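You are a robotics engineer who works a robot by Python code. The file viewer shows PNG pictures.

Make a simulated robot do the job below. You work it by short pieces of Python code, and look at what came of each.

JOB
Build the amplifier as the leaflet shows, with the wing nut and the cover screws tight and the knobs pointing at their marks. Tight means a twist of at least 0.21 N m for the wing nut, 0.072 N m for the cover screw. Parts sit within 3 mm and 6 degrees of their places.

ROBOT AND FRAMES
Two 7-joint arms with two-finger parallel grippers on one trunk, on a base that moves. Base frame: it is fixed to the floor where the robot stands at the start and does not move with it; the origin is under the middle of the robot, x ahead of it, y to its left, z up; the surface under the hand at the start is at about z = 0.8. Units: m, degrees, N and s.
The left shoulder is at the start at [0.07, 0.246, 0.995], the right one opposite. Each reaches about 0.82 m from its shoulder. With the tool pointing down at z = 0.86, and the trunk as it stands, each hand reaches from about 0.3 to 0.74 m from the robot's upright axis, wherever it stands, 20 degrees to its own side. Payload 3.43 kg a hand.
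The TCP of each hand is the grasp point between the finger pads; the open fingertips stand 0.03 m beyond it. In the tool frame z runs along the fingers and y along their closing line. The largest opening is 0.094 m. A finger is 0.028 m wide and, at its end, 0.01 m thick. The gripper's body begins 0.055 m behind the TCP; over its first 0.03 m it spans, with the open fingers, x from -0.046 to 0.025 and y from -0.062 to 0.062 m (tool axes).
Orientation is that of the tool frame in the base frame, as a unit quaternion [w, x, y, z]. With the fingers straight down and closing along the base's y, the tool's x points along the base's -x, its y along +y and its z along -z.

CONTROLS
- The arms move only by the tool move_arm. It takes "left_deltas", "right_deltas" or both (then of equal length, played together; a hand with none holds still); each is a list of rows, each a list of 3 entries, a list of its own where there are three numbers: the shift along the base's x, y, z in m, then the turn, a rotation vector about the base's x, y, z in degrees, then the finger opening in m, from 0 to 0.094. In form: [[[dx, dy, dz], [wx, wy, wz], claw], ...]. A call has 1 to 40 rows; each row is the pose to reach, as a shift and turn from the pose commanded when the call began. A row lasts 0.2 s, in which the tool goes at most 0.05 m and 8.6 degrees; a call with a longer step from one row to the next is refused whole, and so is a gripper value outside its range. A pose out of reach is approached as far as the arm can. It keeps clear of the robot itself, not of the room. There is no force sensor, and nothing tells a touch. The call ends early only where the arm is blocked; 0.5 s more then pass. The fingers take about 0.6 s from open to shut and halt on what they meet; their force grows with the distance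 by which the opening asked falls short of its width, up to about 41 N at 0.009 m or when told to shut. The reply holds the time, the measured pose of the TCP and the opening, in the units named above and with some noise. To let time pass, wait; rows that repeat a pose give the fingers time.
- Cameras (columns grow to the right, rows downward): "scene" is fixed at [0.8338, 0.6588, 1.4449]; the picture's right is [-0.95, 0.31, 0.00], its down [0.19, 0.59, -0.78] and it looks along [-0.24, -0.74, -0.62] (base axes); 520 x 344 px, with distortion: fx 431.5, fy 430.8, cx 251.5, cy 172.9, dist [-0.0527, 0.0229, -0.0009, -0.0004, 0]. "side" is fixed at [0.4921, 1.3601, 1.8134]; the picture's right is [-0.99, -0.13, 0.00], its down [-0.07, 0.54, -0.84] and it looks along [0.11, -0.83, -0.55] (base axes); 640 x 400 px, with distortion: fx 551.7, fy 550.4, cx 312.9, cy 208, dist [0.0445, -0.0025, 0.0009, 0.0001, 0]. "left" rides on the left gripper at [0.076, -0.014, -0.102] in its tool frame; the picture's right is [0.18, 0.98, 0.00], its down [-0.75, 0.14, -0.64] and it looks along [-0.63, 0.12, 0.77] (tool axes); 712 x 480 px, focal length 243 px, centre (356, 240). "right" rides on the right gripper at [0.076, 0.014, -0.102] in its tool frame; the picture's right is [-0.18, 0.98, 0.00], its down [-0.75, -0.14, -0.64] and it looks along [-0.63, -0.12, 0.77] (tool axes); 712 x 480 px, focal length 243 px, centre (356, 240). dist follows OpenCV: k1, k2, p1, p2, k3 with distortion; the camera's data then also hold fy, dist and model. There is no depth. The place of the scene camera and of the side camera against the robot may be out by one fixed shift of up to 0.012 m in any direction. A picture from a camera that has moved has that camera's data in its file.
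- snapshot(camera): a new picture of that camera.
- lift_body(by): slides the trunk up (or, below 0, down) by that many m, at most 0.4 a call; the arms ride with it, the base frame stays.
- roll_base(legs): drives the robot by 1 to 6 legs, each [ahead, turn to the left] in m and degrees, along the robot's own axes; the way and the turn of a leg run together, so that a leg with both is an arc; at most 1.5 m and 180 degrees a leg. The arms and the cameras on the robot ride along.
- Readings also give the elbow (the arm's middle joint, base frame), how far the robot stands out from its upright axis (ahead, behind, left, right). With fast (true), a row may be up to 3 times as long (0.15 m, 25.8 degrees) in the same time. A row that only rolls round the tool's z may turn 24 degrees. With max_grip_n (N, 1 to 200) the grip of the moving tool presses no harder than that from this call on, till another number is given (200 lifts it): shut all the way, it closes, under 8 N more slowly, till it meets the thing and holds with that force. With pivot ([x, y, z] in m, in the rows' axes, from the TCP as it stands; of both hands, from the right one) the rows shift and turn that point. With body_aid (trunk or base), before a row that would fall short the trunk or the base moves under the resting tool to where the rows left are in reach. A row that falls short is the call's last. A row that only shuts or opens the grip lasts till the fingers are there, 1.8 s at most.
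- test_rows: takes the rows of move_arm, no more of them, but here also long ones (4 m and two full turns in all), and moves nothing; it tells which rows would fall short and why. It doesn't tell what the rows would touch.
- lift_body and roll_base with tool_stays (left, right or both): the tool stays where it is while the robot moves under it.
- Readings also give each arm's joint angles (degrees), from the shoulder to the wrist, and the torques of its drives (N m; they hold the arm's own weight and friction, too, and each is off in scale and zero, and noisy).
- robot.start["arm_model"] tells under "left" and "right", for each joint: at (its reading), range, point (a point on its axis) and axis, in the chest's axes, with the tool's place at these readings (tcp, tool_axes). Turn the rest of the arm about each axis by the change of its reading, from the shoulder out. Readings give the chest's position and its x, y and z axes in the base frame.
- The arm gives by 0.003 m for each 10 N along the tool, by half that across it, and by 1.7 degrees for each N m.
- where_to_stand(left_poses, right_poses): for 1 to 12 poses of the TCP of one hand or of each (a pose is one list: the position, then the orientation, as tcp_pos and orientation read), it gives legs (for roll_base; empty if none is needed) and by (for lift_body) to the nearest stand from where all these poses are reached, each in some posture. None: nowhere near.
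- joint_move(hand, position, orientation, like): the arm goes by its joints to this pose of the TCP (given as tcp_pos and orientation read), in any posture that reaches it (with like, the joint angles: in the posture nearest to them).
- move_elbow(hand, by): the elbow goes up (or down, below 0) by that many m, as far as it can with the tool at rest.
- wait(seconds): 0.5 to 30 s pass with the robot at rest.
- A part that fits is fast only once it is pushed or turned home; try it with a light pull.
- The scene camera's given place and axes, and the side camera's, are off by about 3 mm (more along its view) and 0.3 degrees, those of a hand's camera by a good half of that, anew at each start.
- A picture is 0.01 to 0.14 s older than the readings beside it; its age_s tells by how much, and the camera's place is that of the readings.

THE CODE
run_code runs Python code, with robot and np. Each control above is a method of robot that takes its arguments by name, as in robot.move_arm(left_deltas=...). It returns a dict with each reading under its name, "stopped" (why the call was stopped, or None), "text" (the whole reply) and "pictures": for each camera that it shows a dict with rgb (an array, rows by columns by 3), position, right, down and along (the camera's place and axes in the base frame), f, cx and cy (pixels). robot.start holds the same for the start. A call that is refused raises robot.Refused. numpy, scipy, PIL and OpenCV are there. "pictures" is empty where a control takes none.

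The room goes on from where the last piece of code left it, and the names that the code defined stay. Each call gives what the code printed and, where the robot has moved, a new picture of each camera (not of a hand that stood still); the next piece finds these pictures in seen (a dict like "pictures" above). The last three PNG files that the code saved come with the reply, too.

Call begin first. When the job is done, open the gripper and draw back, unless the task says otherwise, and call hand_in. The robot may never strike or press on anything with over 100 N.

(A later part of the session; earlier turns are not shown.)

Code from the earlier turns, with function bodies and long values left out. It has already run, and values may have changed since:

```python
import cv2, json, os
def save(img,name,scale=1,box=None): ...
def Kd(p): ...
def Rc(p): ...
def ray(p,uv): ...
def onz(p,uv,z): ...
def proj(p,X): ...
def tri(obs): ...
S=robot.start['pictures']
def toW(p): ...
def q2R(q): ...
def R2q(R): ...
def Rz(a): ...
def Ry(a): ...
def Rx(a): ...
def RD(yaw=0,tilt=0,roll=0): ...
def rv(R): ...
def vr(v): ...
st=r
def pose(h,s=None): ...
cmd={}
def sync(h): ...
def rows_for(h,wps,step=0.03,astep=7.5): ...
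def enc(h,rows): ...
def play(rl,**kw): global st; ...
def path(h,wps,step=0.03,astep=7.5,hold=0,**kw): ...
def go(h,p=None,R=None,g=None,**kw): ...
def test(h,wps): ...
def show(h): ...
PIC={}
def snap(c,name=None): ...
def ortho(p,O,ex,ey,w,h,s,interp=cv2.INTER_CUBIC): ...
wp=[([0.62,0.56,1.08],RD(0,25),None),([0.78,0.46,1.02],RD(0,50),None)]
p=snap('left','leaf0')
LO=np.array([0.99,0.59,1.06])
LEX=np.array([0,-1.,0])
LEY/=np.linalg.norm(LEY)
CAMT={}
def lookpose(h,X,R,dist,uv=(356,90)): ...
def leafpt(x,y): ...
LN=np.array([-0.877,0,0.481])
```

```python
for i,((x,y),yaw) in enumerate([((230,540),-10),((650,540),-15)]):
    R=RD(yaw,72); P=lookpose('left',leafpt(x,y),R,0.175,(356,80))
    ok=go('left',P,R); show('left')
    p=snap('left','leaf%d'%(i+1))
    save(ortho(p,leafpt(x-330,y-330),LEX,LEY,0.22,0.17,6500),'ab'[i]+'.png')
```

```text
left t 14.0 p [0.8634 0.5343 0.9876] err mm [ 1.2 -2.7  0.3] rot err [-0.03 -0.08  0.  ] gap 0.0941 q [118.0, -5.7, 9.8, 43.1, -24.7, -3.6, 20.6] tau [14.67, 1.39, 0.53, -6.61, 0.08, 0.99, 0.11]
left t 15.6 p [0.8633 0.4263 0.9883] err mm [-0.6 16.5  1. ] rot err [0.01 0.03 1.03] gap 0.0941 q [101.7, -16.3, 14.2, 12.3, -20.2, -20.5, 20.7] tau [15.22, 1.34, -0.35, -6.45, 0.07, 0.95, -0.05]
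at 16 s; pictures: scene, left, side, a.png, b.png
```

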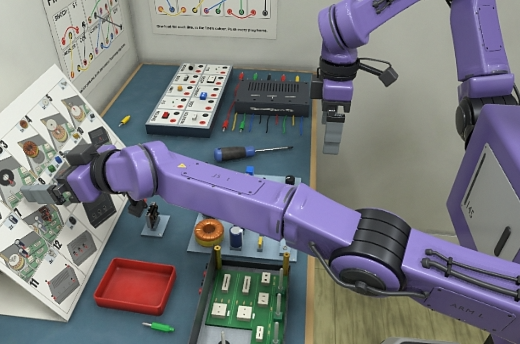

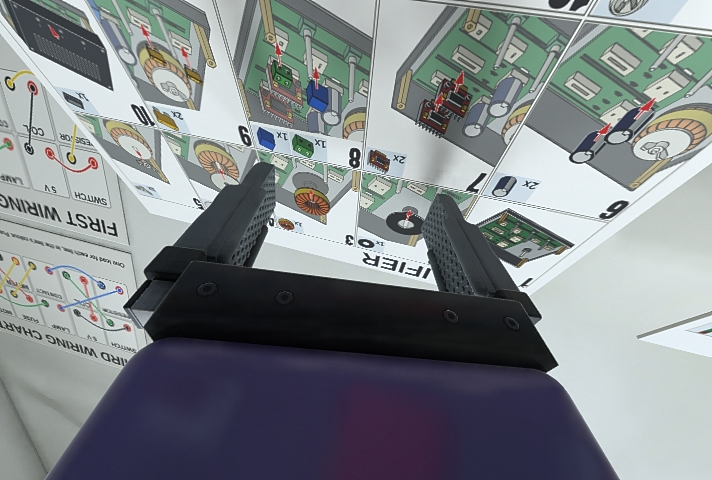

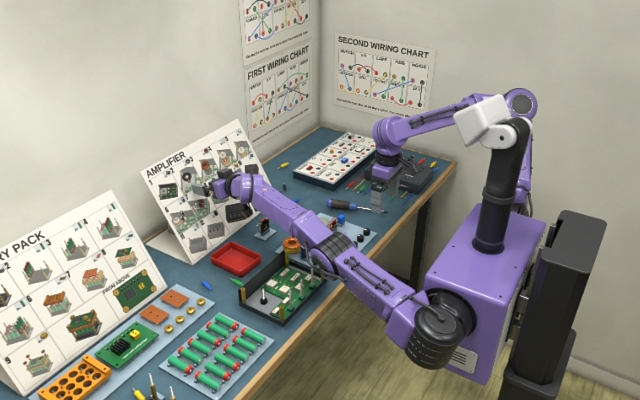

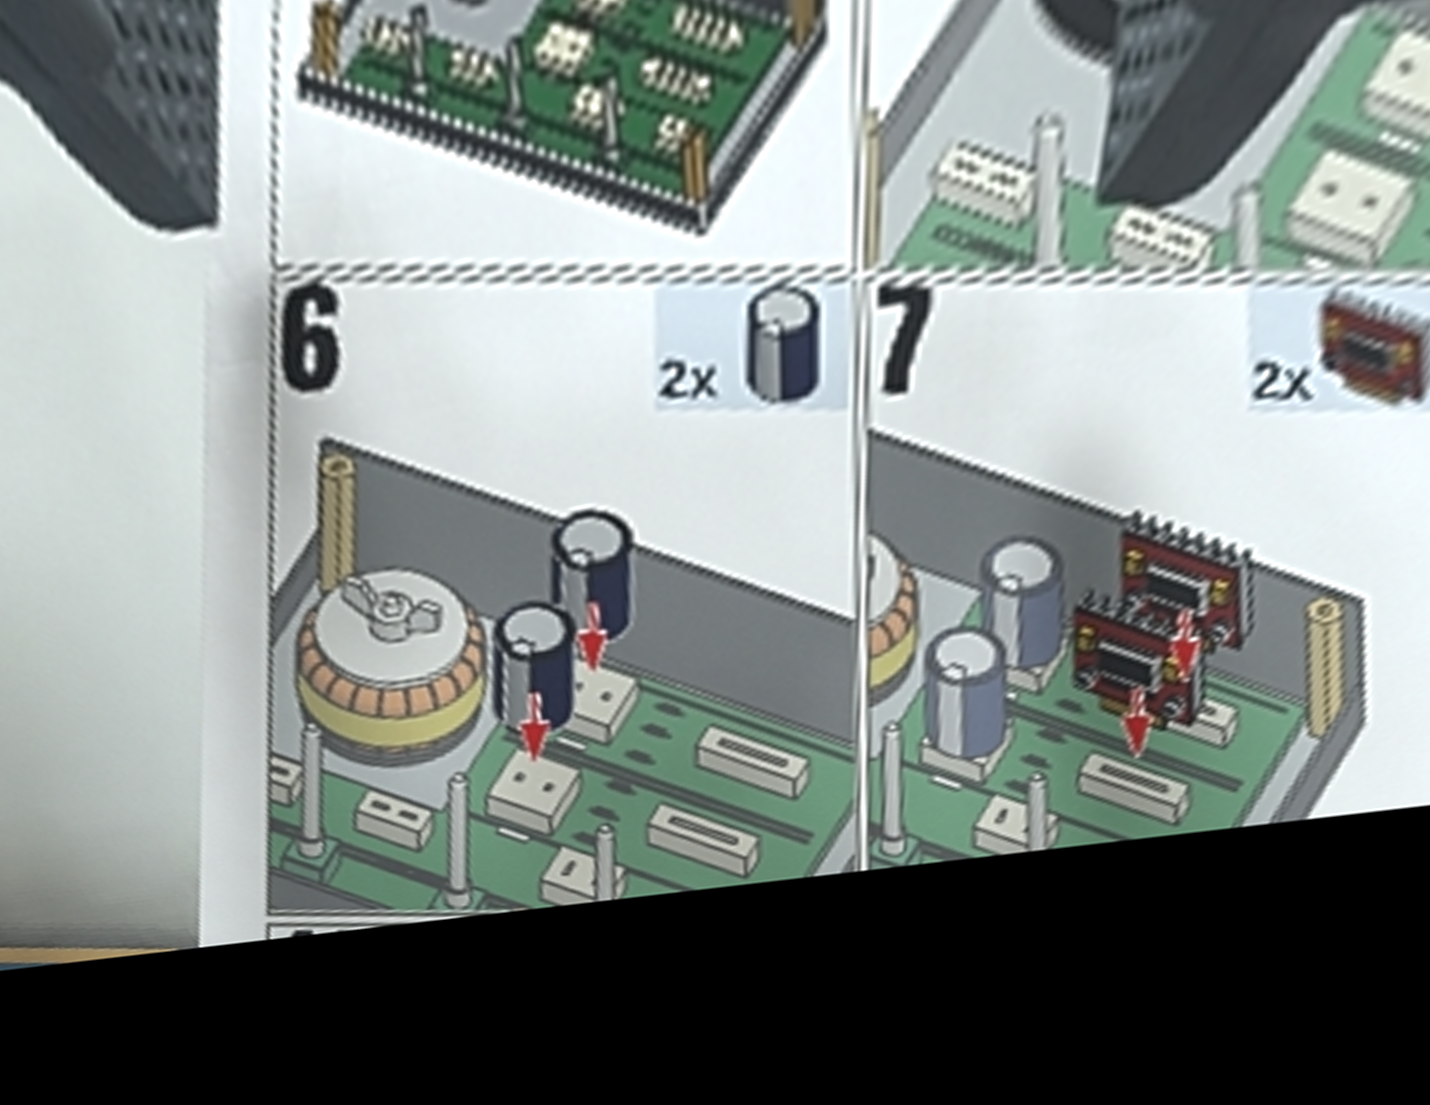

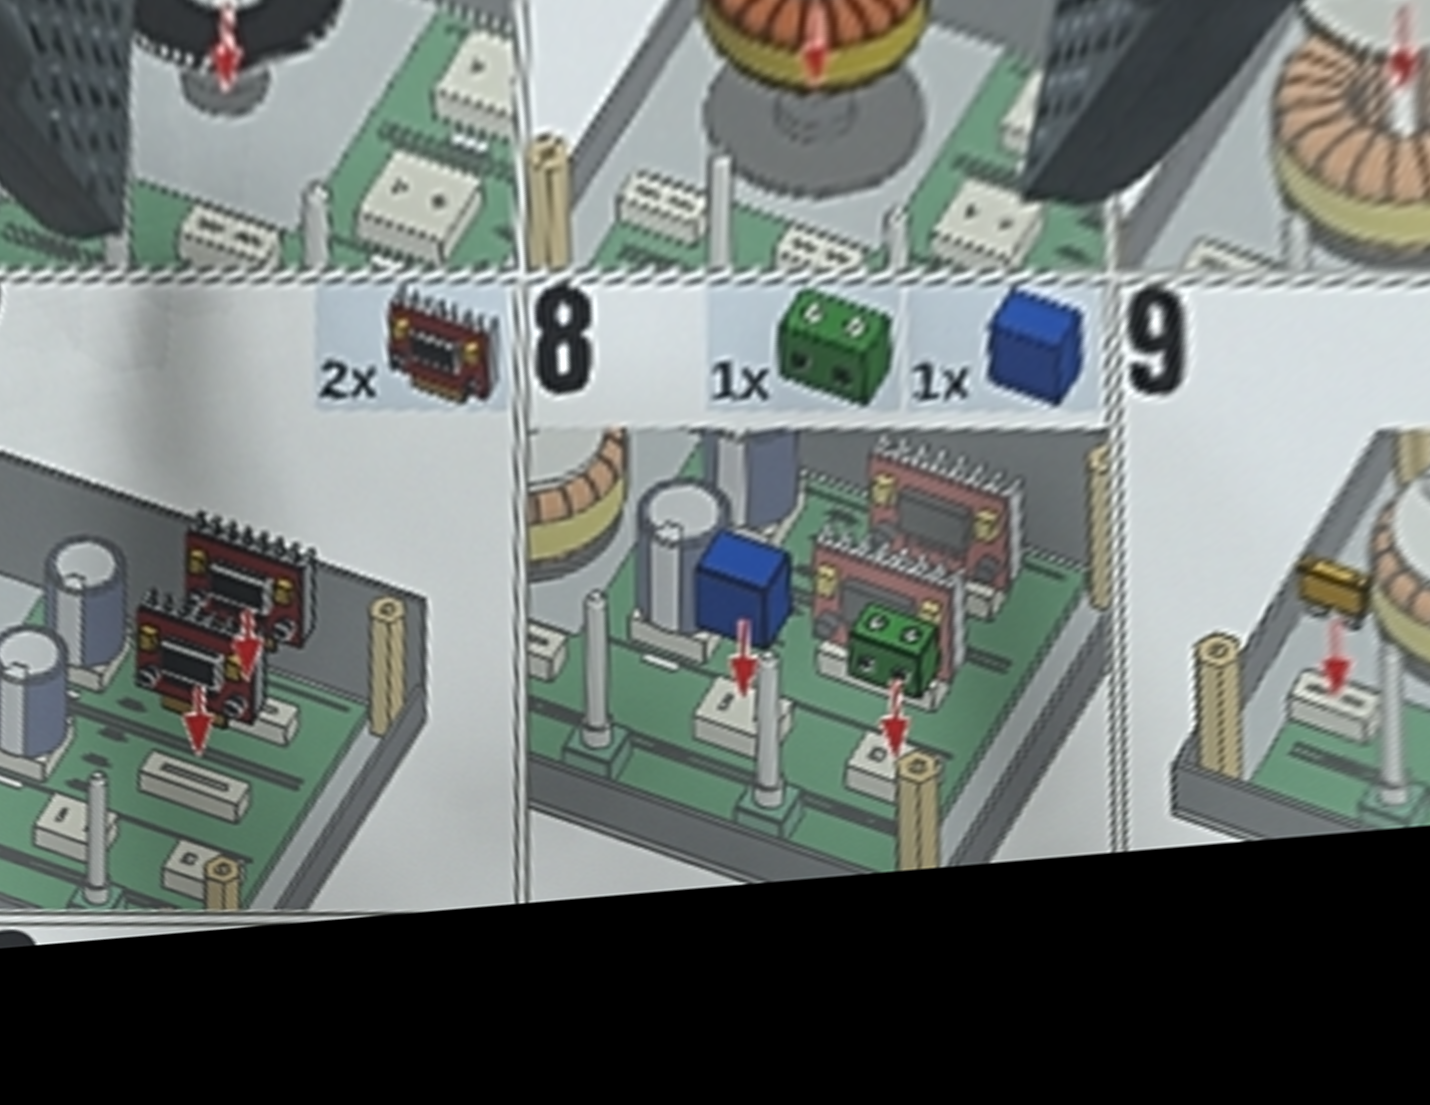

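```python
print(st['text'])
st=robot.wait(seconds=0.5); show('left')
path('left',[([0.70,0.56,1.05],RD(0,45),None),([0.52,0.68,1.05],RD(0,0),None)],step=0.04); show('left')
R=RD(0,60); P=lookpose('right',leafpt(1100,830),R,0.2,(356,90)); print(P,P+R@CAMT['right'][0])
wp=[([0.6,0.23,1.02],RD(0,30),None),(P,R,None)]
print(test('right',wp))
path('right',wp,step=0.04); show('right')
p=snap('right','leaf3')
save(ortho(p,leafpt(560,380),LEX,LEY,0.28,0.2,5500),'a.png')
```

```text
t: 15.6
left_tcp_pos: [0.9626, 0.0215, 0.9883]
left_orientation: [0.554, 0.27, 0.763, -0.196]
left_finger_gap: 0.0941
left_joint angles: [101.7, -16.3, 14.2, 12.3, -20.2, -20.5, 20.7]
left_joint torques: [15.22, 1.34, -0.35, -6.45, 0.07, 0.95, -0.05]
left_elbow: [0.5756, 0.364, 1.0217]
left hand out of reach, approached as far as the arm can: row 5 (row 5: the arm is stretched; short by 0.017 m and 1.0 degrees)
right_tcp_pos: [0.4673, 0.0393, 0.9981]
right_orientation: [0.0, 0.214, 0.977, 0.0]
right_finger_gap: 0.0939
right_joint angles: [169.7, 37.3, 36.2, 118.4, -8.3, -94.6, 73.9]
right_joint torques: [7.01, -1.89, 5.25, -6.53, -0.05, -0.04, -0.07]
right_elbow: [0.1492, -0.0618, 1.2297]
left joints allow a turn about the tool's z of: [200.0, -150.0]
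trunk travel left (down, up): [-0.575, 0.265]
robot x, y, heading: [0.1974, 0.364, -25.0]
stands out: [0.885, 0.272, 0.314, 0.484]
chest position: [0.1956, 0.364, 0.9948]
chest axes: [[0.9077, -0.4196, -0.0001], [0.4196, 0.9077, 0.0], [0.0001, 0.0, 1.0]]
left t 16.1 p [0.8635 0.426  0.9882] err mm [-0.5 16.2  0.9] rot err [0.01 0.03 1.03] gap 0.0941 q [101.6, -16.3, 14.2, 12.2, -20.2, -20.5, 20.6] tau [14.74, 1.4, -0.13, -6.57, -0.08, 1.13, 0.08]
left t 20.2 p [0.5185 0.6976 1.0472] err mm [-1.5 17.6 -2.8] rot err [0.89 0.2  0.29] gap 0.0941 q [165.8, 19.5, 12.9, 87.6, 8.0, -99.6, 42.2] tau [8.36, -2.54, 2.8, -5.41, -0.13, 0.17, -0.03]
[0.8062 0.2379 0.9204] [0.6796 0.2516 0.9066]
every row is in reach
right t 23.5 p [0.8067 0.2368 0.9177] err mm [ 0.5 -1.1 -2.7] rot err [-0.23  0.1  -0.06] gap 0.0939 q [119.0, 17.0, 40.0, 66.9, -102.0, -32.4, 85.3] tau [17.52, 0.51, 5.98, -6.33, -0.39, 0.13, -0.07]
at 24 s; pictures: scene, right, left, side, a.png
```

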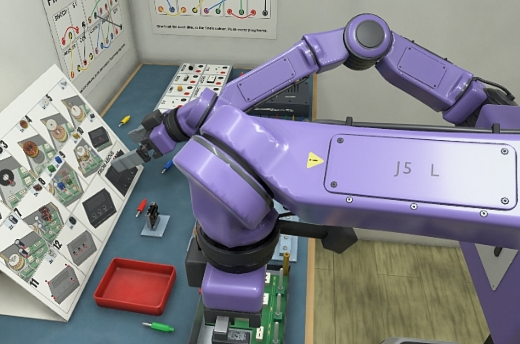

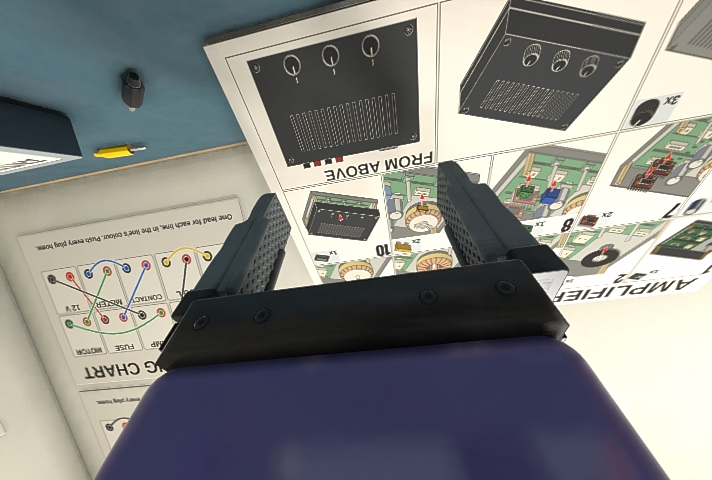

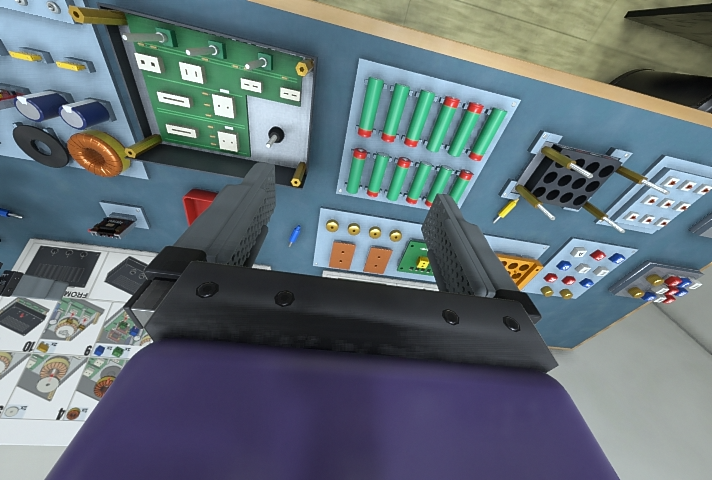

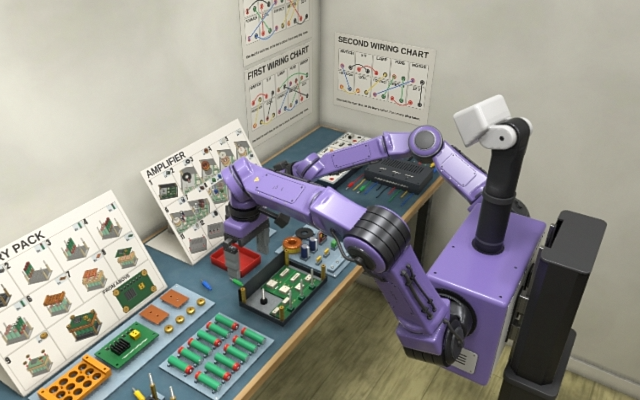

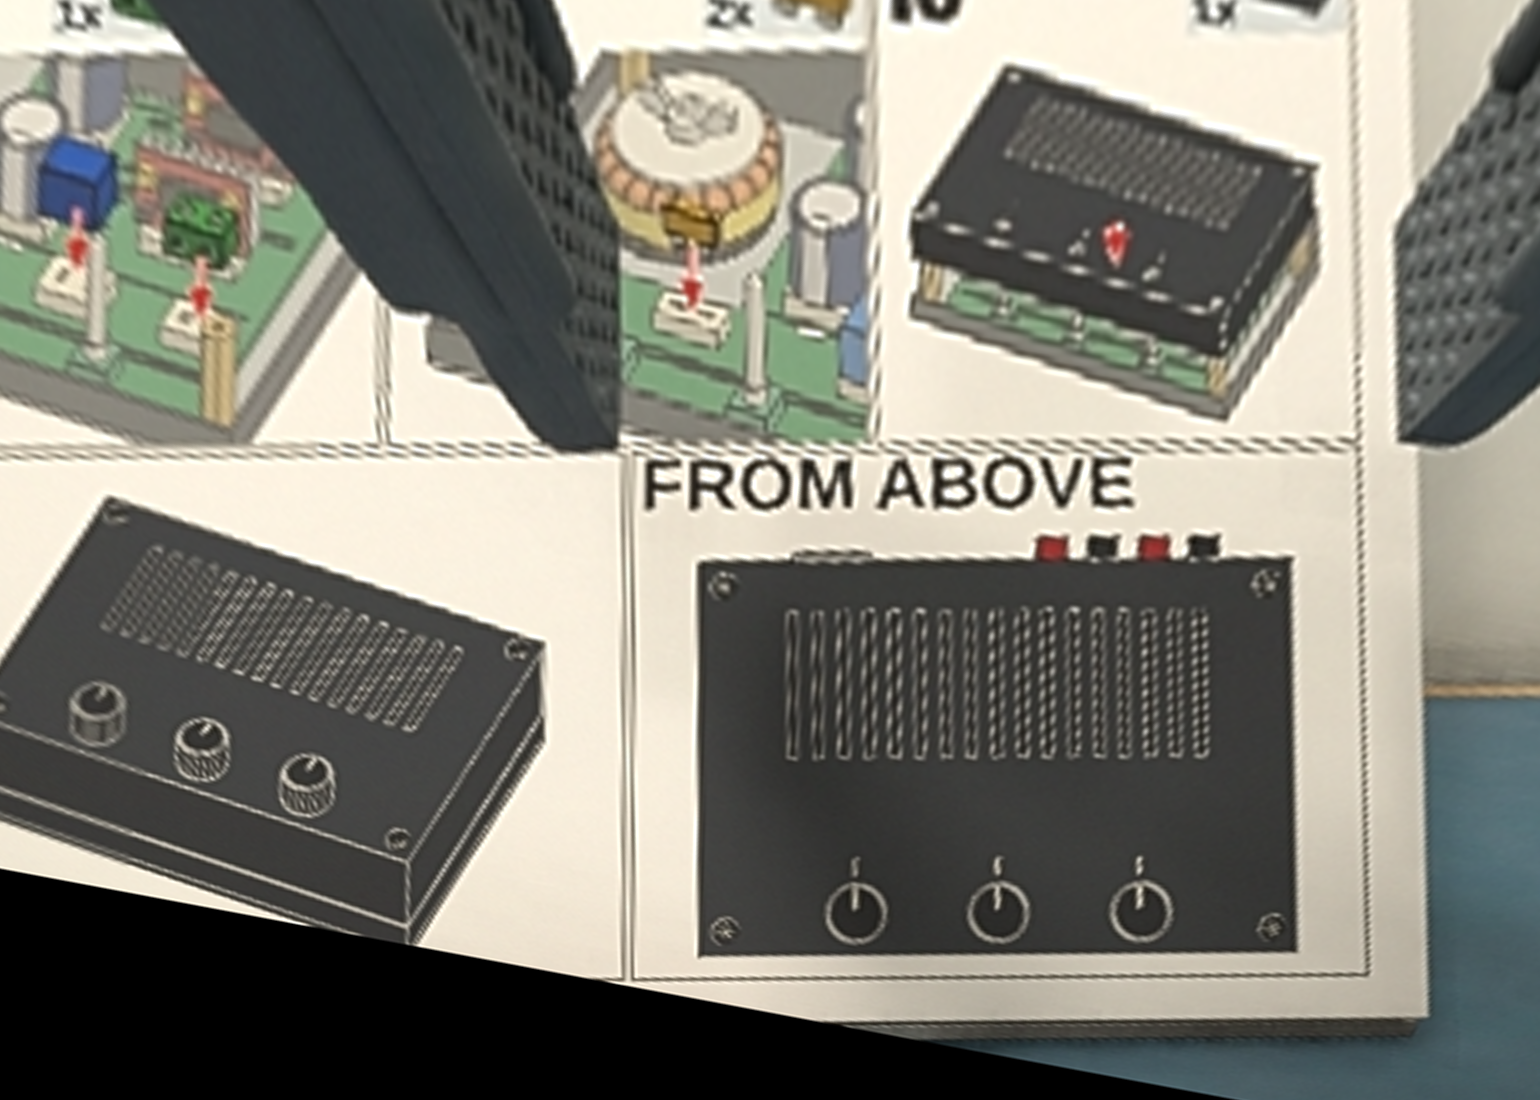

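```python
def play(rl,**kw):
    global st
    n=max(len(v) for v in rl.values())
    rl={h:v+[v[-1]]*(n-len(v)) for h,v in rl.items()}
    i=0
    while i<n:
        j=i
        while j<n and j-i<40 and all(np.linalg.norm(rv(v[j][1]@cmd[h][1].T))<170 for h,v in rl.items()): j+=1
        st=robot.move_arm(**{h+'_deltas':enc(h,v[i:j]) for h,v in rl.items()},**kw)
        for h,v in rl.items(): cmd[h]=list(v[j-1])
        odd=[l for l in st['text'].split('\n') if 'reach' in l or 'short' in l or 'block' in l]
        if st['stopped'] or odd:
            print('STOPPED',st['stopped'],odd)
            for h in rl: sync(h)
            return False
        i=j
    return True
sync('left')
path('right',[([0.7,0.23,1.0],RD(0,45),None),([0.55,0.24,1.0],RD(0,-12),None)],step=0.04); show('right')
go('left',[0.52,0.57,0.96],RD(0,-12)); show('left')
pl=snap('left','c0'); pr=snap('right','m0')
def top(p,u0,u1,v0,v1,z,s):
    # picture: up=+u, right=-v
    return ortho(p,[u1,v1,z],[0,-1,0],[-1,0,0],v1-v0,u1-u0,s)
save(top(pl,0.42,0.64,0.41,0.71,0.805,5000),'a.png')
save(top(pr,0.42,0.70,0.08,0.45,0.795,4000),'b.png')
```

```text
right t 27.2 p [0.5506 0.2393 0.9973] err mm [ 0.6 -0.7 -2.7] rot err [ 0.1  -0.22  0.02] gap 0.0939 q [137.9, 22.3, 45.5, 74.1, 3.5, -118.0, 72.2] tau [14.63, 0.11, 6.12, -5.5, -0.03, 0.01, -0.02]
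left t 28.9 p [0.5246 0.5725 0.9584] err mm [ 4.6  2.5 -1.6] rot err [-0.05 -0.25 -0.3 ] gap 0.0941 q [150.3, 7.0, 21.5, 84.7, 16.6, -97.2, 50.0] tau [10.15, 1.22, 2.2, -5.56, -0.02, 0.0, 0.02]
at 29 s; pictures: scene, right, left, side, a.png, b.png
```

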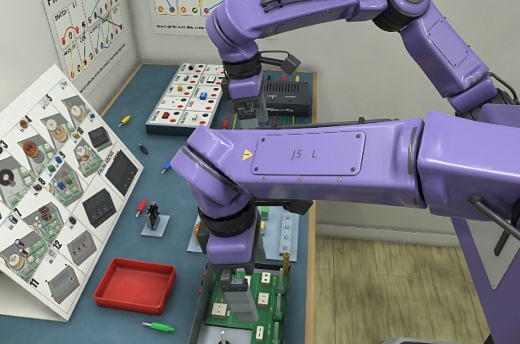

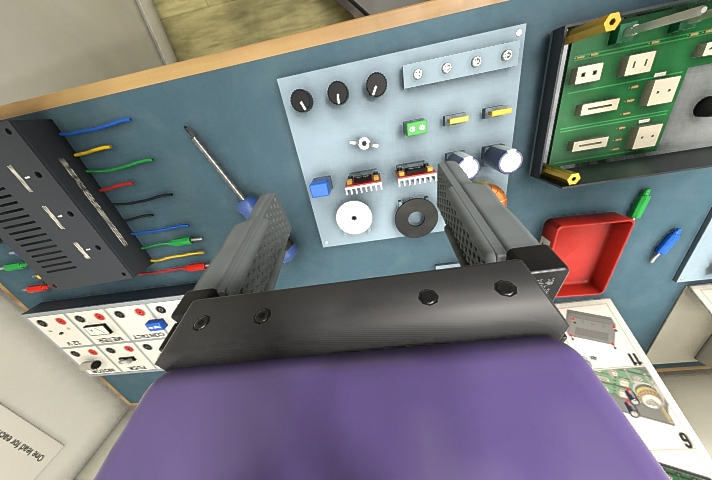

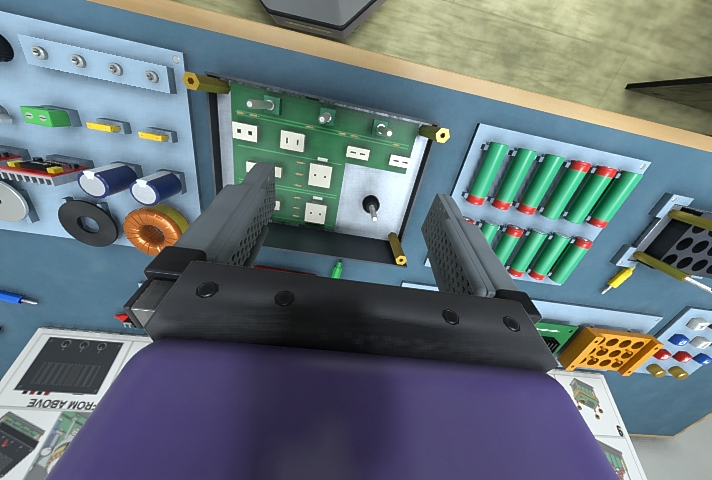

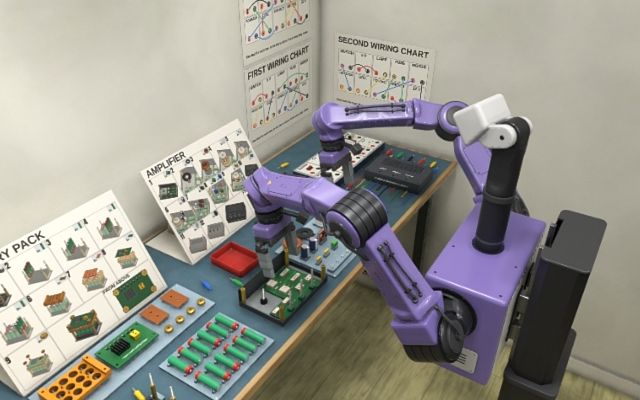

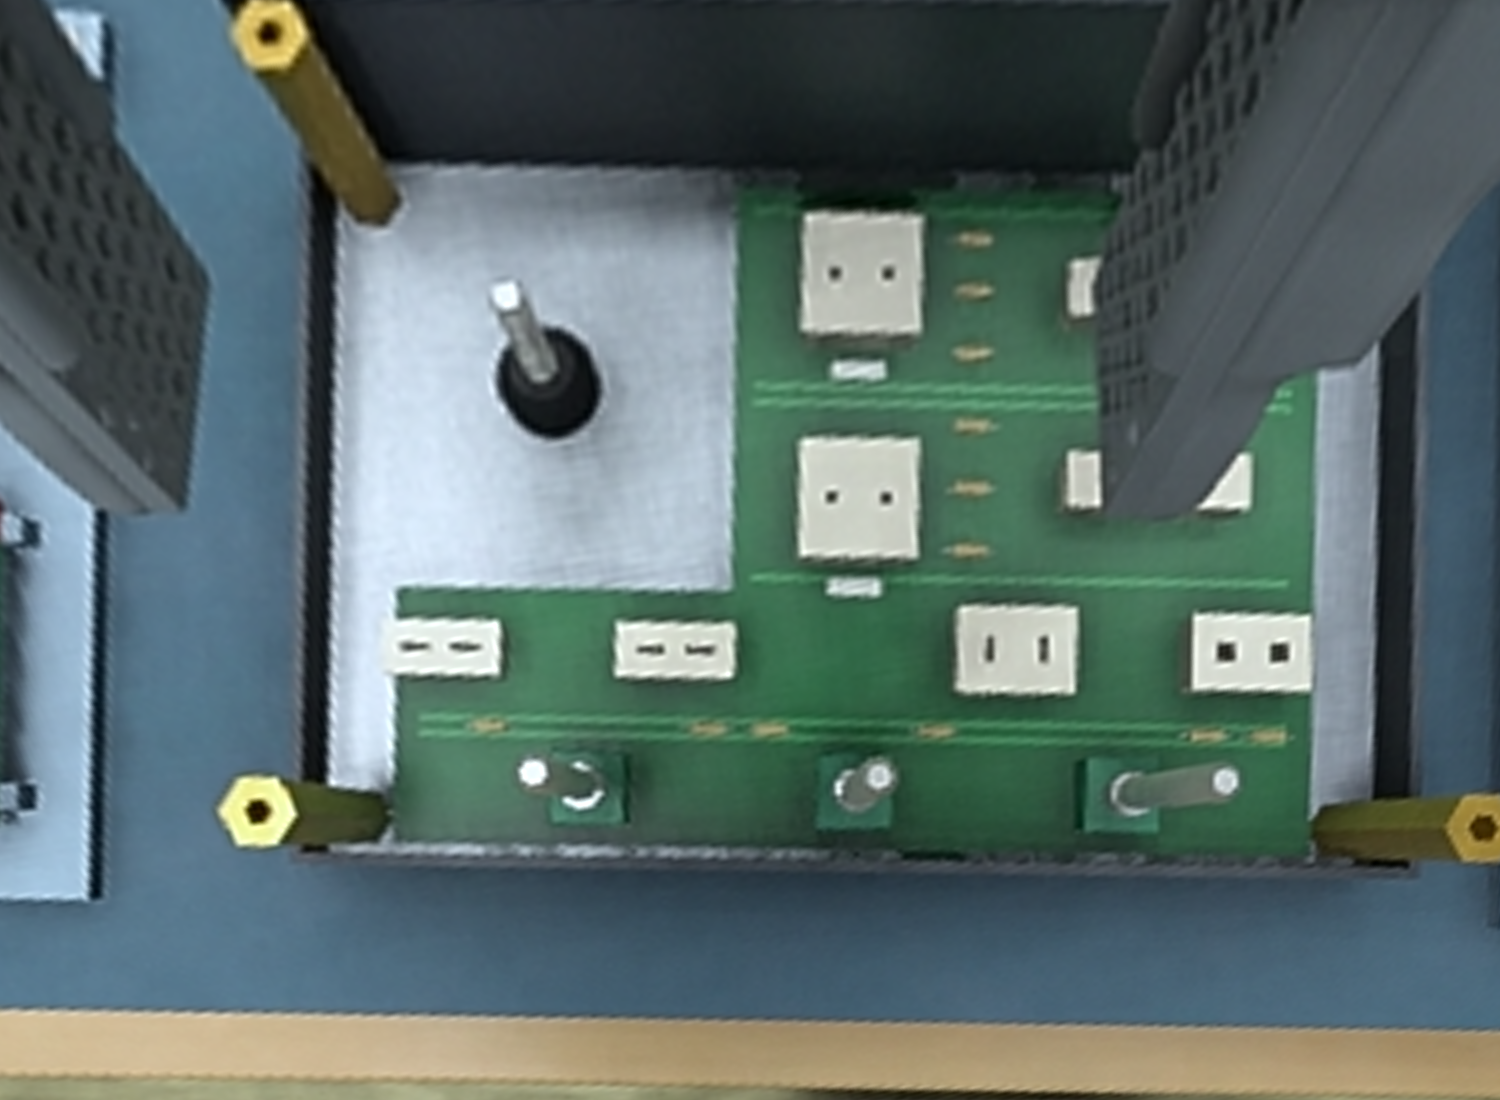

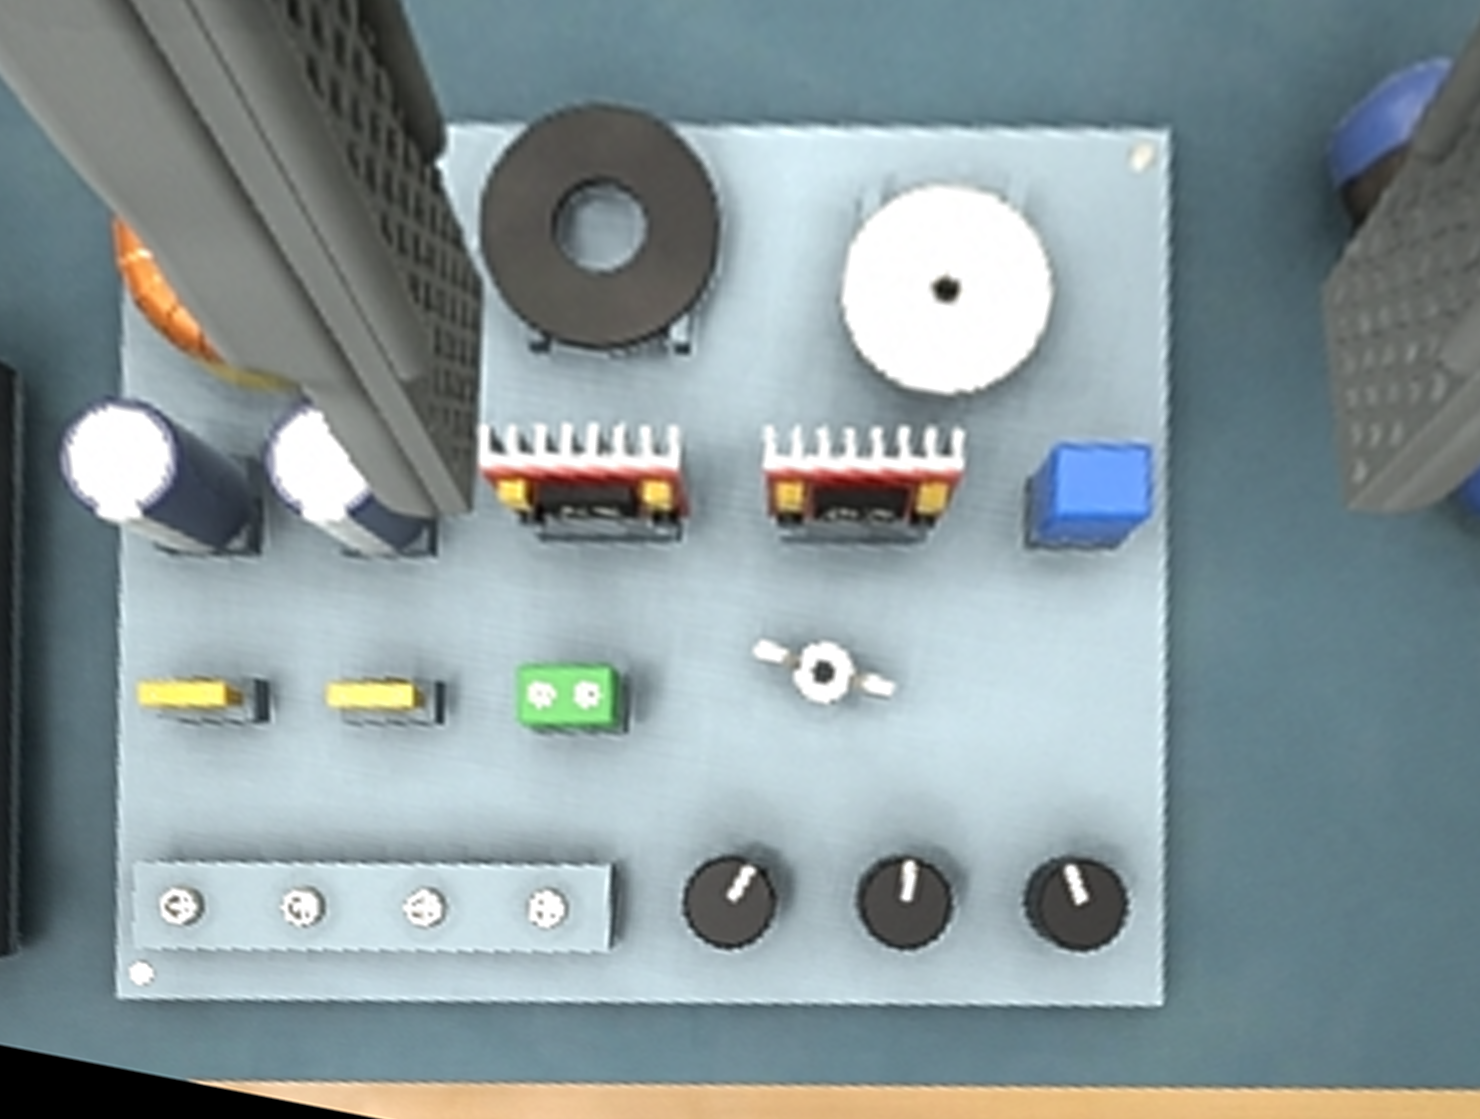

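```python
for i in range(6):
    st=robot.wait(seconds=0.5); show('left')
for i in range(5):
    p=snap('left'); print(p['position'],p['along'],p['right'],p['age_s'])
print(robot.snapshot(camera='left')['text'])
print(st['text'])
```

```text
left t 29.4 p [0.5246 0.5728 0.9583] err mm [ 4.6  2.8 -1.7] rot err [-0.13 -0.38 -0.18] gap 0.0941 q [150.3, 7.1, 21.5, 84.8, 16.5, -97.1, 49.9] tau [10.55, 1.14, 1.98, -5.35, 0.08, -0.04, 0.04]
left t 29.9 p [0.5246 0.5729 0.9583] err mm [ 4.6  2.9 -1.7] rot err [-0.13 -0.38 -0.18] gap 0.0941 q [150.3, 7.1, 21.5, 84.8, 16.5, -97.1, 49.9] tau [10.57, 1.15, 2.34, -4.99, 0.05, -0.09, 0.03]
left t 30.4 p [0.5246 0.5729 0.9583] err mm [ 4.6  2.9 -1.7] rot err [-0.13 -0.38 -0.18] gap 0.0941 q [150.3, 7.1, 21.5, 84.8, 16.5, -97.1, 49.9] tau [10.39, 0.8, 2.31, -5.17, 0.13, -0.08, 0.03]
left t 30.9 p [0.5246 0.5729 0.9583] err mm [ 4.6  2.9 -1.7] rot err [-0.13 -0.38 -0.18] gap 0.0941 q [150.3, 7.1, 21.5, 84.8, 16.5, -97.1, 49.9] tau [11.07, 1.0, 1.8, -5.5, 0.05, -0.13, 0.03]
left t 31.4 p [0.5246 0.5729 0.9583] err mm [ 4.6  2.9 -1.7] rot err [-0.13 -0.38 -0.18] gap 0.0941 q [150.3, 7.1, 21.5, 84.8, 16.5, -97.1, 49.9] tau [9.94, 1.33, 1.84, -5.99, 0.11, -0.09, 0.05]
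left t 31.9 p [0.5246 0.5729 0.9583] err mm [ 4.6  2.9 -1.7] rot err [-0.13 -0.38 -0.18] gap 0.0941 q [150.3, 7.1, 21.5, 84.8, 16.5, -97.1, 49.9] tau [10.09, 1.4, 2.12, -5.56, 0.01, -0.12, 0.03]
[0.4716 0.5573 1.074 ] [ 0.4634  0.1136 -0.8788] [-0.1771  0.9836  0.0338] 0.025
[0.4716 0.5573 1.074 ] [ 0.4634  0.1136 -0.8788] [-0.1771  0.9836  0.0338] 0.025
[0.4716 0.5573 1.074 ] [ 0.4634  0.1136 -0.8788] [-0.1771  0.9836  0.0338] 0.025
[0.4716 0.5573 1.074 ] [ 0.4634  0.1136 -0.8788] [-0.1771  0.9836  0.0338] 0.025
[0.4716 0.5573 1.074 ] [ 0.4634  0.1136 -0.8788] [-0.1771  0.9836  0.0338] 0.025
taken
t: 31.9
left_tcp_pos: [0.7176, 0.2975, 0.9583]
left_orientation: [-0.099, 0.217, 0.971, 0.021]
left_finger_gap: 0.0941
left_joint angles: [150.3, 7.1, 21.5, 84.8, 16.5, -97.1, 49.9]
left_joint torques: [10.09, 1.4, 2.12, -5.56, 0.01, -0.12, 0.03]
left_elbow: [0.5228, 0.5103, 1.2354]
right_tcp_pos: [0.6002, -0.0157, 0.9973]
right_orientation: [-0.1, 0.215, 0.971, 0.023]
right_finger_gap: 0.0939
right_joint angles: [137.9, 22.3, 45.5, 74.1, 3.5, -118.0, 72.2]
right_joint torques: [13.95, -0.26, 6.34, -5.62, 0.07, -0.08, -0.04]
right_elbow: [0.3007, -0.0523, 1.1863]
trunk travel left (down, up): [-0.575, 0.265]
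robot x, y, heading: [0.1974, 0.364, -25.0]
stands out: [0.623, 0.272, 0.336, 0.417]
chest position: [0.1953, 0.3646, 0.9955]
chest axes: [[0.9077, -0.4196, -0.0002], [0.4196, 0.9077, 0.0], [0.0001, -0.0001, 1.0]]
at 32 s; pictures: scene, side
```

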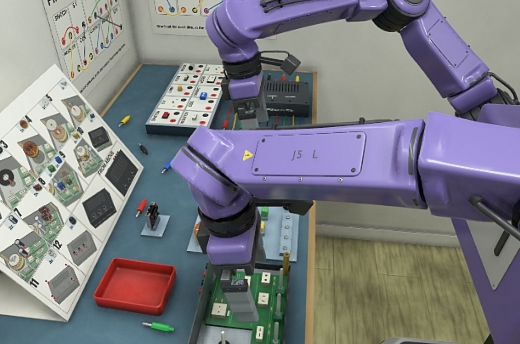

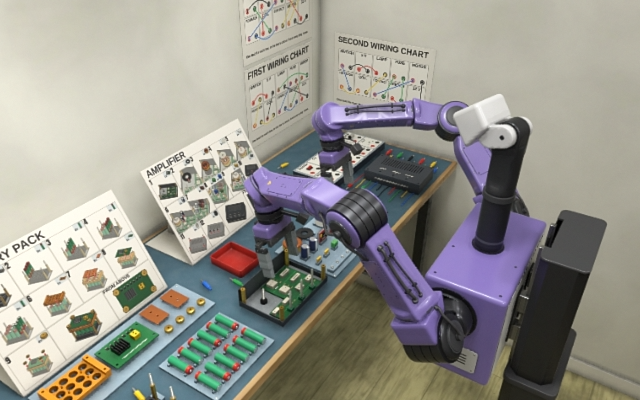

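```python
sync('left')
P0=cmd['left'][0].copy()
def camrel(h,p):
    P,R=pose(h); return R.T@(p['position']-P), rv((R.T@Rc(p))@CAMT[h][1].T)
T=[]
for i,d in enumerate([(0.002,0,0),(0.004,0,0),(0.004,0.002,0),(0.004,0.004,0),(0.004,0.004,0.002),(0,0,0),(0,0,0.01),(0,0,0),(0.0005,0,0),(0.001,0,0),(0.0015,0,0)]):
    go('left',P0+d); P,R=pose('left'); e1=(P-cmd['left'][0])*1000
    st=robot.wait(seconds=0.5);P,R=pose('left')
    p=snap('left'); T.append(p)
    print(np.round(e1,1),np.round((P-cmd['left'][0])*1000,1),np.round(rv(R@cmd['left'][1].T),2),camrel('left',p),st['chest position'],st['t'])
```

```text
[-2.7 -1.5  0.9] [-2.7 -1.6  0.8] [0. 0. 0.] (array([ 0.0752, -0.0154, -0.1026]), array([0.0571, 0.073 , 0.0356])) [0.1953, 0.3646, 0.9955] 32.9
[-1.3 -2.   0.3] [-1.1 -2.2  0.3] [-0.01 -0.   -0.11] (array([ 0.0763, -0.0138, -0.1022]), array([0.062 , 0.1558, 0.0182])) [0.1953, 0.3646, 0.9955] 33.9
[-1.7 -1.4 -0.2] [-1.6 -1.4 -0.5] [0. 0. 0.] (array([ 0.0767, -0.0169, -0.1039]), array([-0.0217,  0.114 ,  0.0743])) [0.1953, 0.3647, 0.9955] 34.9
[-1.7 -3.3 -0.6] [-2.  -4.1  0.5] [-0.12  0.09  0.13] (array([ 0.076 , -0.0142, -0.1028]), array([-0.0721, -0.0358,  0.1172])) [0.1953, 0.3646, 0.9955] 35.8
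[-2.9 -3.1  0.3] [-2.8 -3.2  0.4] [-0.12  0.09  0.13] (array([ 0.0761, -0.0144, -0.1027]), array([-0.1074,  0.0315,  0.1014])) [0.1953, 0.3646, 0.9955] 36.9
[-2.1 -3.6  2. ] [-2.1 -3.6  1.9] [-0.01  0.11  0.11] (array([ 0.0774, -0.0145, -0.102 ]), array([ 0.0564, -0.0845,  0.2247])) [0.1952, 0.3646, 0.9955] 37.9
[-2.7 -4.1  0.9] [-2.5 -4.1  0.8] [-0.01  0.11  0.11] (array([ 0.0767, -0.0138, -0.1025]), array([ 0.0177, -0.0693,  0.251 ])) [0.1953, 0.3646, 0.9955] 39.1
[-1.9 -3.5  0.8] [-1.9 -3.5  0.8] [-0.12  0.09  0.13] (array([ 0.0763, -0.015 , -0.1027]), array([-0.1599,  0.0058,  0.135 ])) [0.1953, 0.3646, 0.9955] 40.4
[-2.4 -3.5  0.8] [-2.3 -3.6  0.6] [-0.12  0.09  0.13] (array([ 0.0763, -0.015 , -0.1028]), array([-0.1601,  0.0045,  0.1328])) [0.1953, 0.3646, 0.9955] 41.2
[-1.9 -3.   1.6] [-1.8 -3.   1.5] [-0.12  0.09  0.13] (array([ 0.0764, -0.0147, -0.1017]), array([-0.0202,  0.0512,  0.2746])) [0.1953, 0.3646, 0.9955] 42.2
[-2.3 -3.   1.6] [-2.3 -2.9  1.6] [-0.12  0.09  0.13] (array([ 0.0764, -0.0148, -0.1016]), array([-0.0171,  0.0435,  0.2743])) [0.1953, 0.3646, 0.9955] 42.9
at 43 s; pictures: scene, side
```

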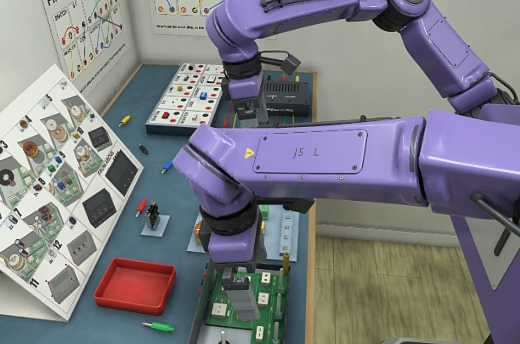

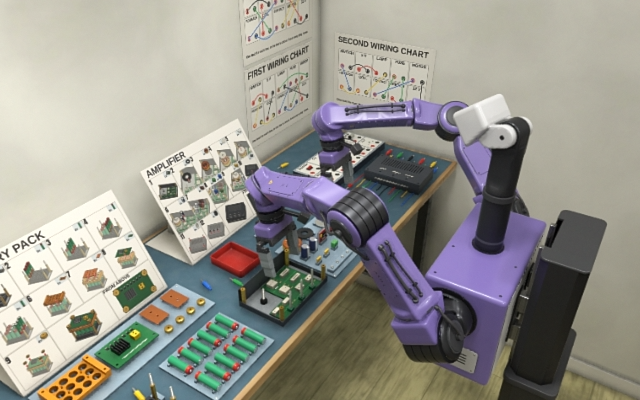

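```python
def gray(im): return cv2.cvtColor(im,cv2.COLOR_RGB2GRAY).astype('f4')
def shift(a,b):
    Wm=np.eye(2,3,dtype='f4')
    cc,Wm=cv2.findTransformECC(a,b,Wm,cv2.MOTION_TRANSLATION,(3,100,1e-6),None,5)
    return Wm[:,2]
ref=None
for p in T:
    # picture rectified with the commanded pose instead of the reported one
    q=dict(p); t,C=CAMT['left']; q['position']=p['cmd'][0]+p['cmd'][1]@t; M=p['cmd'][1]@C; q['right'],q['down'],q['along']=M.T
    a=gray(top(p,0.49,0.60,0.52,0.64,0.805,3000)); b=gray(top(q,0.49,0.60,0.52,0.64,0.805,3000))
    if ref is None: ref=(a,b)
    print(np.round((p['position']-q['position'])*1000,1),np.round(rv(Rc(p)@M.T),2),'reported',np.round(shift(ref[0],a)/3,2),'cmd',np.round(shift(ref[1],b)/3,2))
```

```text
[-2.1 -2.9 -0.4] [-0.06  0.07 -0.02] reported [ 0. -0.] cmd [ 0. -0.]
[-1.8 -1.7 -1.1] [-0.08  0.15 -0.12] reported [-1.91 -0.21] cmd [-0.95 -0.43]
[-2.2 -4.1 -0.2] [ 0.01  0.11 -0.08] reported [0.15 0.03] cmd [-0.82 -0.25]
[-1.9 -3.9 -0.3] [-0.08  0.05 -0.  ] reported [-0.77 -0.47] cmd [-1.83 -0.25]
[-2.9 -3.3 -0.4] [-0.04  0.12  0.  ] reported [-1.58  1.01] cmd [-1.88 -0.05]
[-3.5 -4.   0.6] [-0.11  0.03 -0.09] reported [-0.24  0.3 ] cmd [-1.7  -0.69]
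[-3.2 -3.9 -0.1] [-0.08  0.04 -0.13] reported [-1.5   0.54] cmd [-2.74 -0.29]
[-2.2 -4.2 -0. ] [ 0.    0.09 -0.04] reported [-1.03 -0.88] cmd [-2.04 -1.05]
[-2.5 -4.2 -0.1] [ 0.01  0.09 -0.04] reported [-1.1  -0.92] cmd [-2.1  -1.37]
[-2.4 -3.4 -0.2] [-0.16  0.14 -0.15] reported [-0.92 -0.12] cmd [-2.03 -0.71]
[-3.  -3.4 -0.2] [-0.16  0.13 -0.15] reported [-0.85 -0.06] cmd [-2.04 -1.21]
at 43 s; pictures: none, as the robot has not moved
```

```python
def shot(h,name):
    global st
    st=robot.wait(seconds=0.5)
    return snap(h,name)
cmd['left'][0]=cmd['left'][0]+np.array([-2.4,-3.3,0.5])/1000
go('right',[0.50,0.10,1.02],RD(0,0),step=0.04)
CC=np.array([0.53,0.56,0.81])
views=[(0,0,(356,110)),(0,25,(356,100)),(-45,10,(356,110)),(-90,0,(356,110)),(-90,-15,(356,130)),(-20,-15,(356,130)),(45,10,(356,110)),(90,0,(356,110)),(80,-15,(356,130)),(20,-10,(250,110)),(0,-10,(480,110))]
poses=[]
for yaw,tilt,uv in views:
    R=RD(yaw,tilt); 
    for d in np.arange(0.2,0.4,0.005):
        P=lookpose('left',CC,R,d,uv)
        if P[2]>0.945: break
    poses.append((P,R,None)); print(yaw,tilt,P,d)
print(test('left',poses))
```

```text
0 0 [0.5568 0.565  0.9462] 0.24500000000000005
0 25 [0.5057 0.5666 0.9451] 0.24000000000000005
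-45 10 [0.5355 0.5616 0.9487] 0.24500000000000005
-90 0 [0.535  0.5332 0.9462] 0.24500000000000005
-90 -15 [0.5313 0.5149 0.9499] 0.26000000000000006
-20 -15 [0.5728 0.5458 0.9499] 0.26000000000000006
45 10 [0.5284 0.5655 0.9487] 0.24500000000000005
90 0 [0.525  0.5868 0.9462] 0.24500000000000005
80 -15 [0.5365 0.6046 0.9499] 0.26000000000000006
20 -10 [0.526  0.6651 0.9495] 0.2700000000000001
0 -10 [0.6006 0.4516 0.946 ] 0.2800000000000001
every row is in reach
at 44 s; pictures: scene, right, side
```

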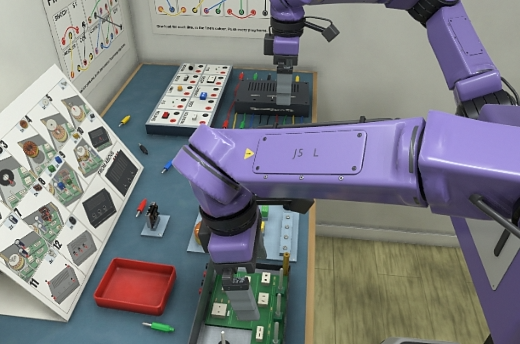

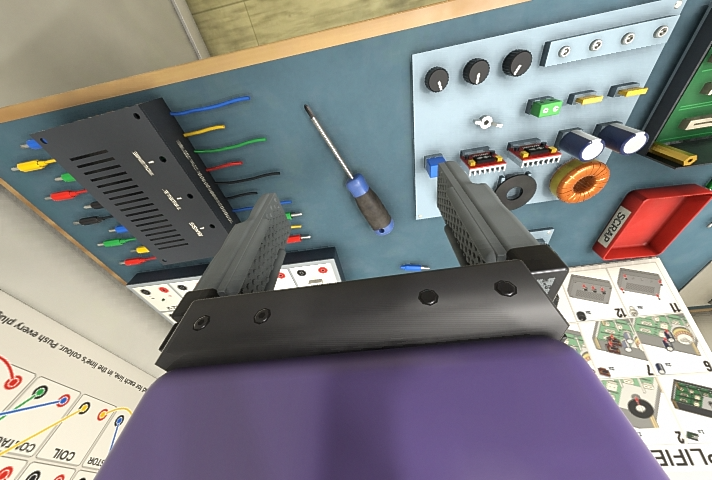

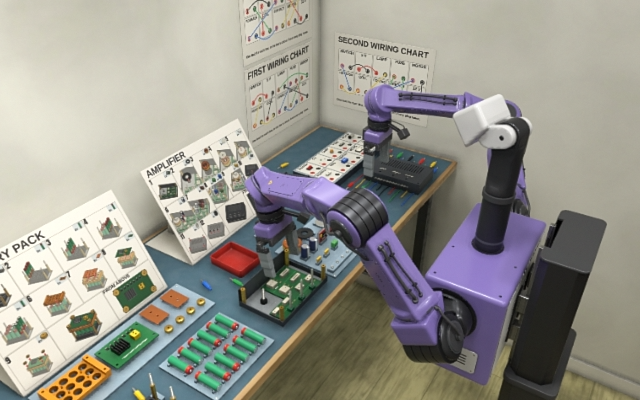

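```python
for i,w in enumerate(poses):
    if not path('left',[w],step=0.04): break
    p=shot('left','cl%d'%i); P,R=pose('left'); print(i,np.round((P-cmd['left'][0])*1000,1),np.round(rv(R@cmd['left'][1].T),2),st['left_joint angles'])
def grid(ims,n):
    ims=list(ims)
    while len(ims)%n: ims.append(np.zeros_like(ims[0]))
    return np.vstack([np.hstack(ims[i:i+n]) for i in range(0,len(ims),n)])
save(grid([top(PIC['cl%d'%i],0.44,0.62,0.43,0.69,0.805,2000) for i in range(11)],3),'a.png')
```

```text
0 [0.1 1.  1.5] [-0.24  0.53 -0.18] [150.7, 6.4, 21.4, 86.7, 6.9, -81.3, 45.2]
1 [-1.6 -0.2  2.2] [-0.24  0.35  0.12] [169.6, 15.9, 24.9, 119.5, -30.7, -47.1, 60.6]
2 [ 0.4 -0.3  1.3] [0.28 0.36 0.26] [148.2, 28.3, 39.1, 99.1, -19.6, -76.3, 16.6]
3 [ 0.6 -1.1  2.2] [0.16 0.04 0.09] [137.8, 23.9, 50.3, 90.6, -18.4, -93.7, -15.6]
4 [-0.5  0.4  2.3] [ 0.4  -0.02  0.2 ] [139.1, 11.6, 48.5, 85.7, -15.3, -104.3, -7.6]
5 [-0.2 -0.   2.5] [0.1  0.63 0.02] [135.5, 2.3, 28.4, 63.7, 16.8, -113.1, 41.5]
6 [ 0. -1.  1.] [-0.48  0.06 -0.02] [163.2, -6.4, 13.9, 99.1, 11.5, -68.2, 82.3]
7 [ 0.8 -0.3  0.4] [-0.07  0.32 -0.  ] [161.1, -9.2, 4.4, 96.2, 29.6, -75.9, 114.7]
8 [0.5 0.6 0.9] [-0.35  0.15 -0.07] [157.0, 6.2, 5.9, 92.9, 30.4, -78.9, 102.1]
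9 [-0.3 -1.5  0.5] [-0.25  0.38  0.06] [153.9, 16.1, 12.1, 89.3, 12.1, -92.2, 58.0]
10 [ 0.3 -4.  -1.3] [-0.13  0.19  0.2 ] [127.7, -10.0, 28.4, 46.6, 24.6, -111.8, 63.7]
at 69 s; pictures: scene, left, side, a.png
```

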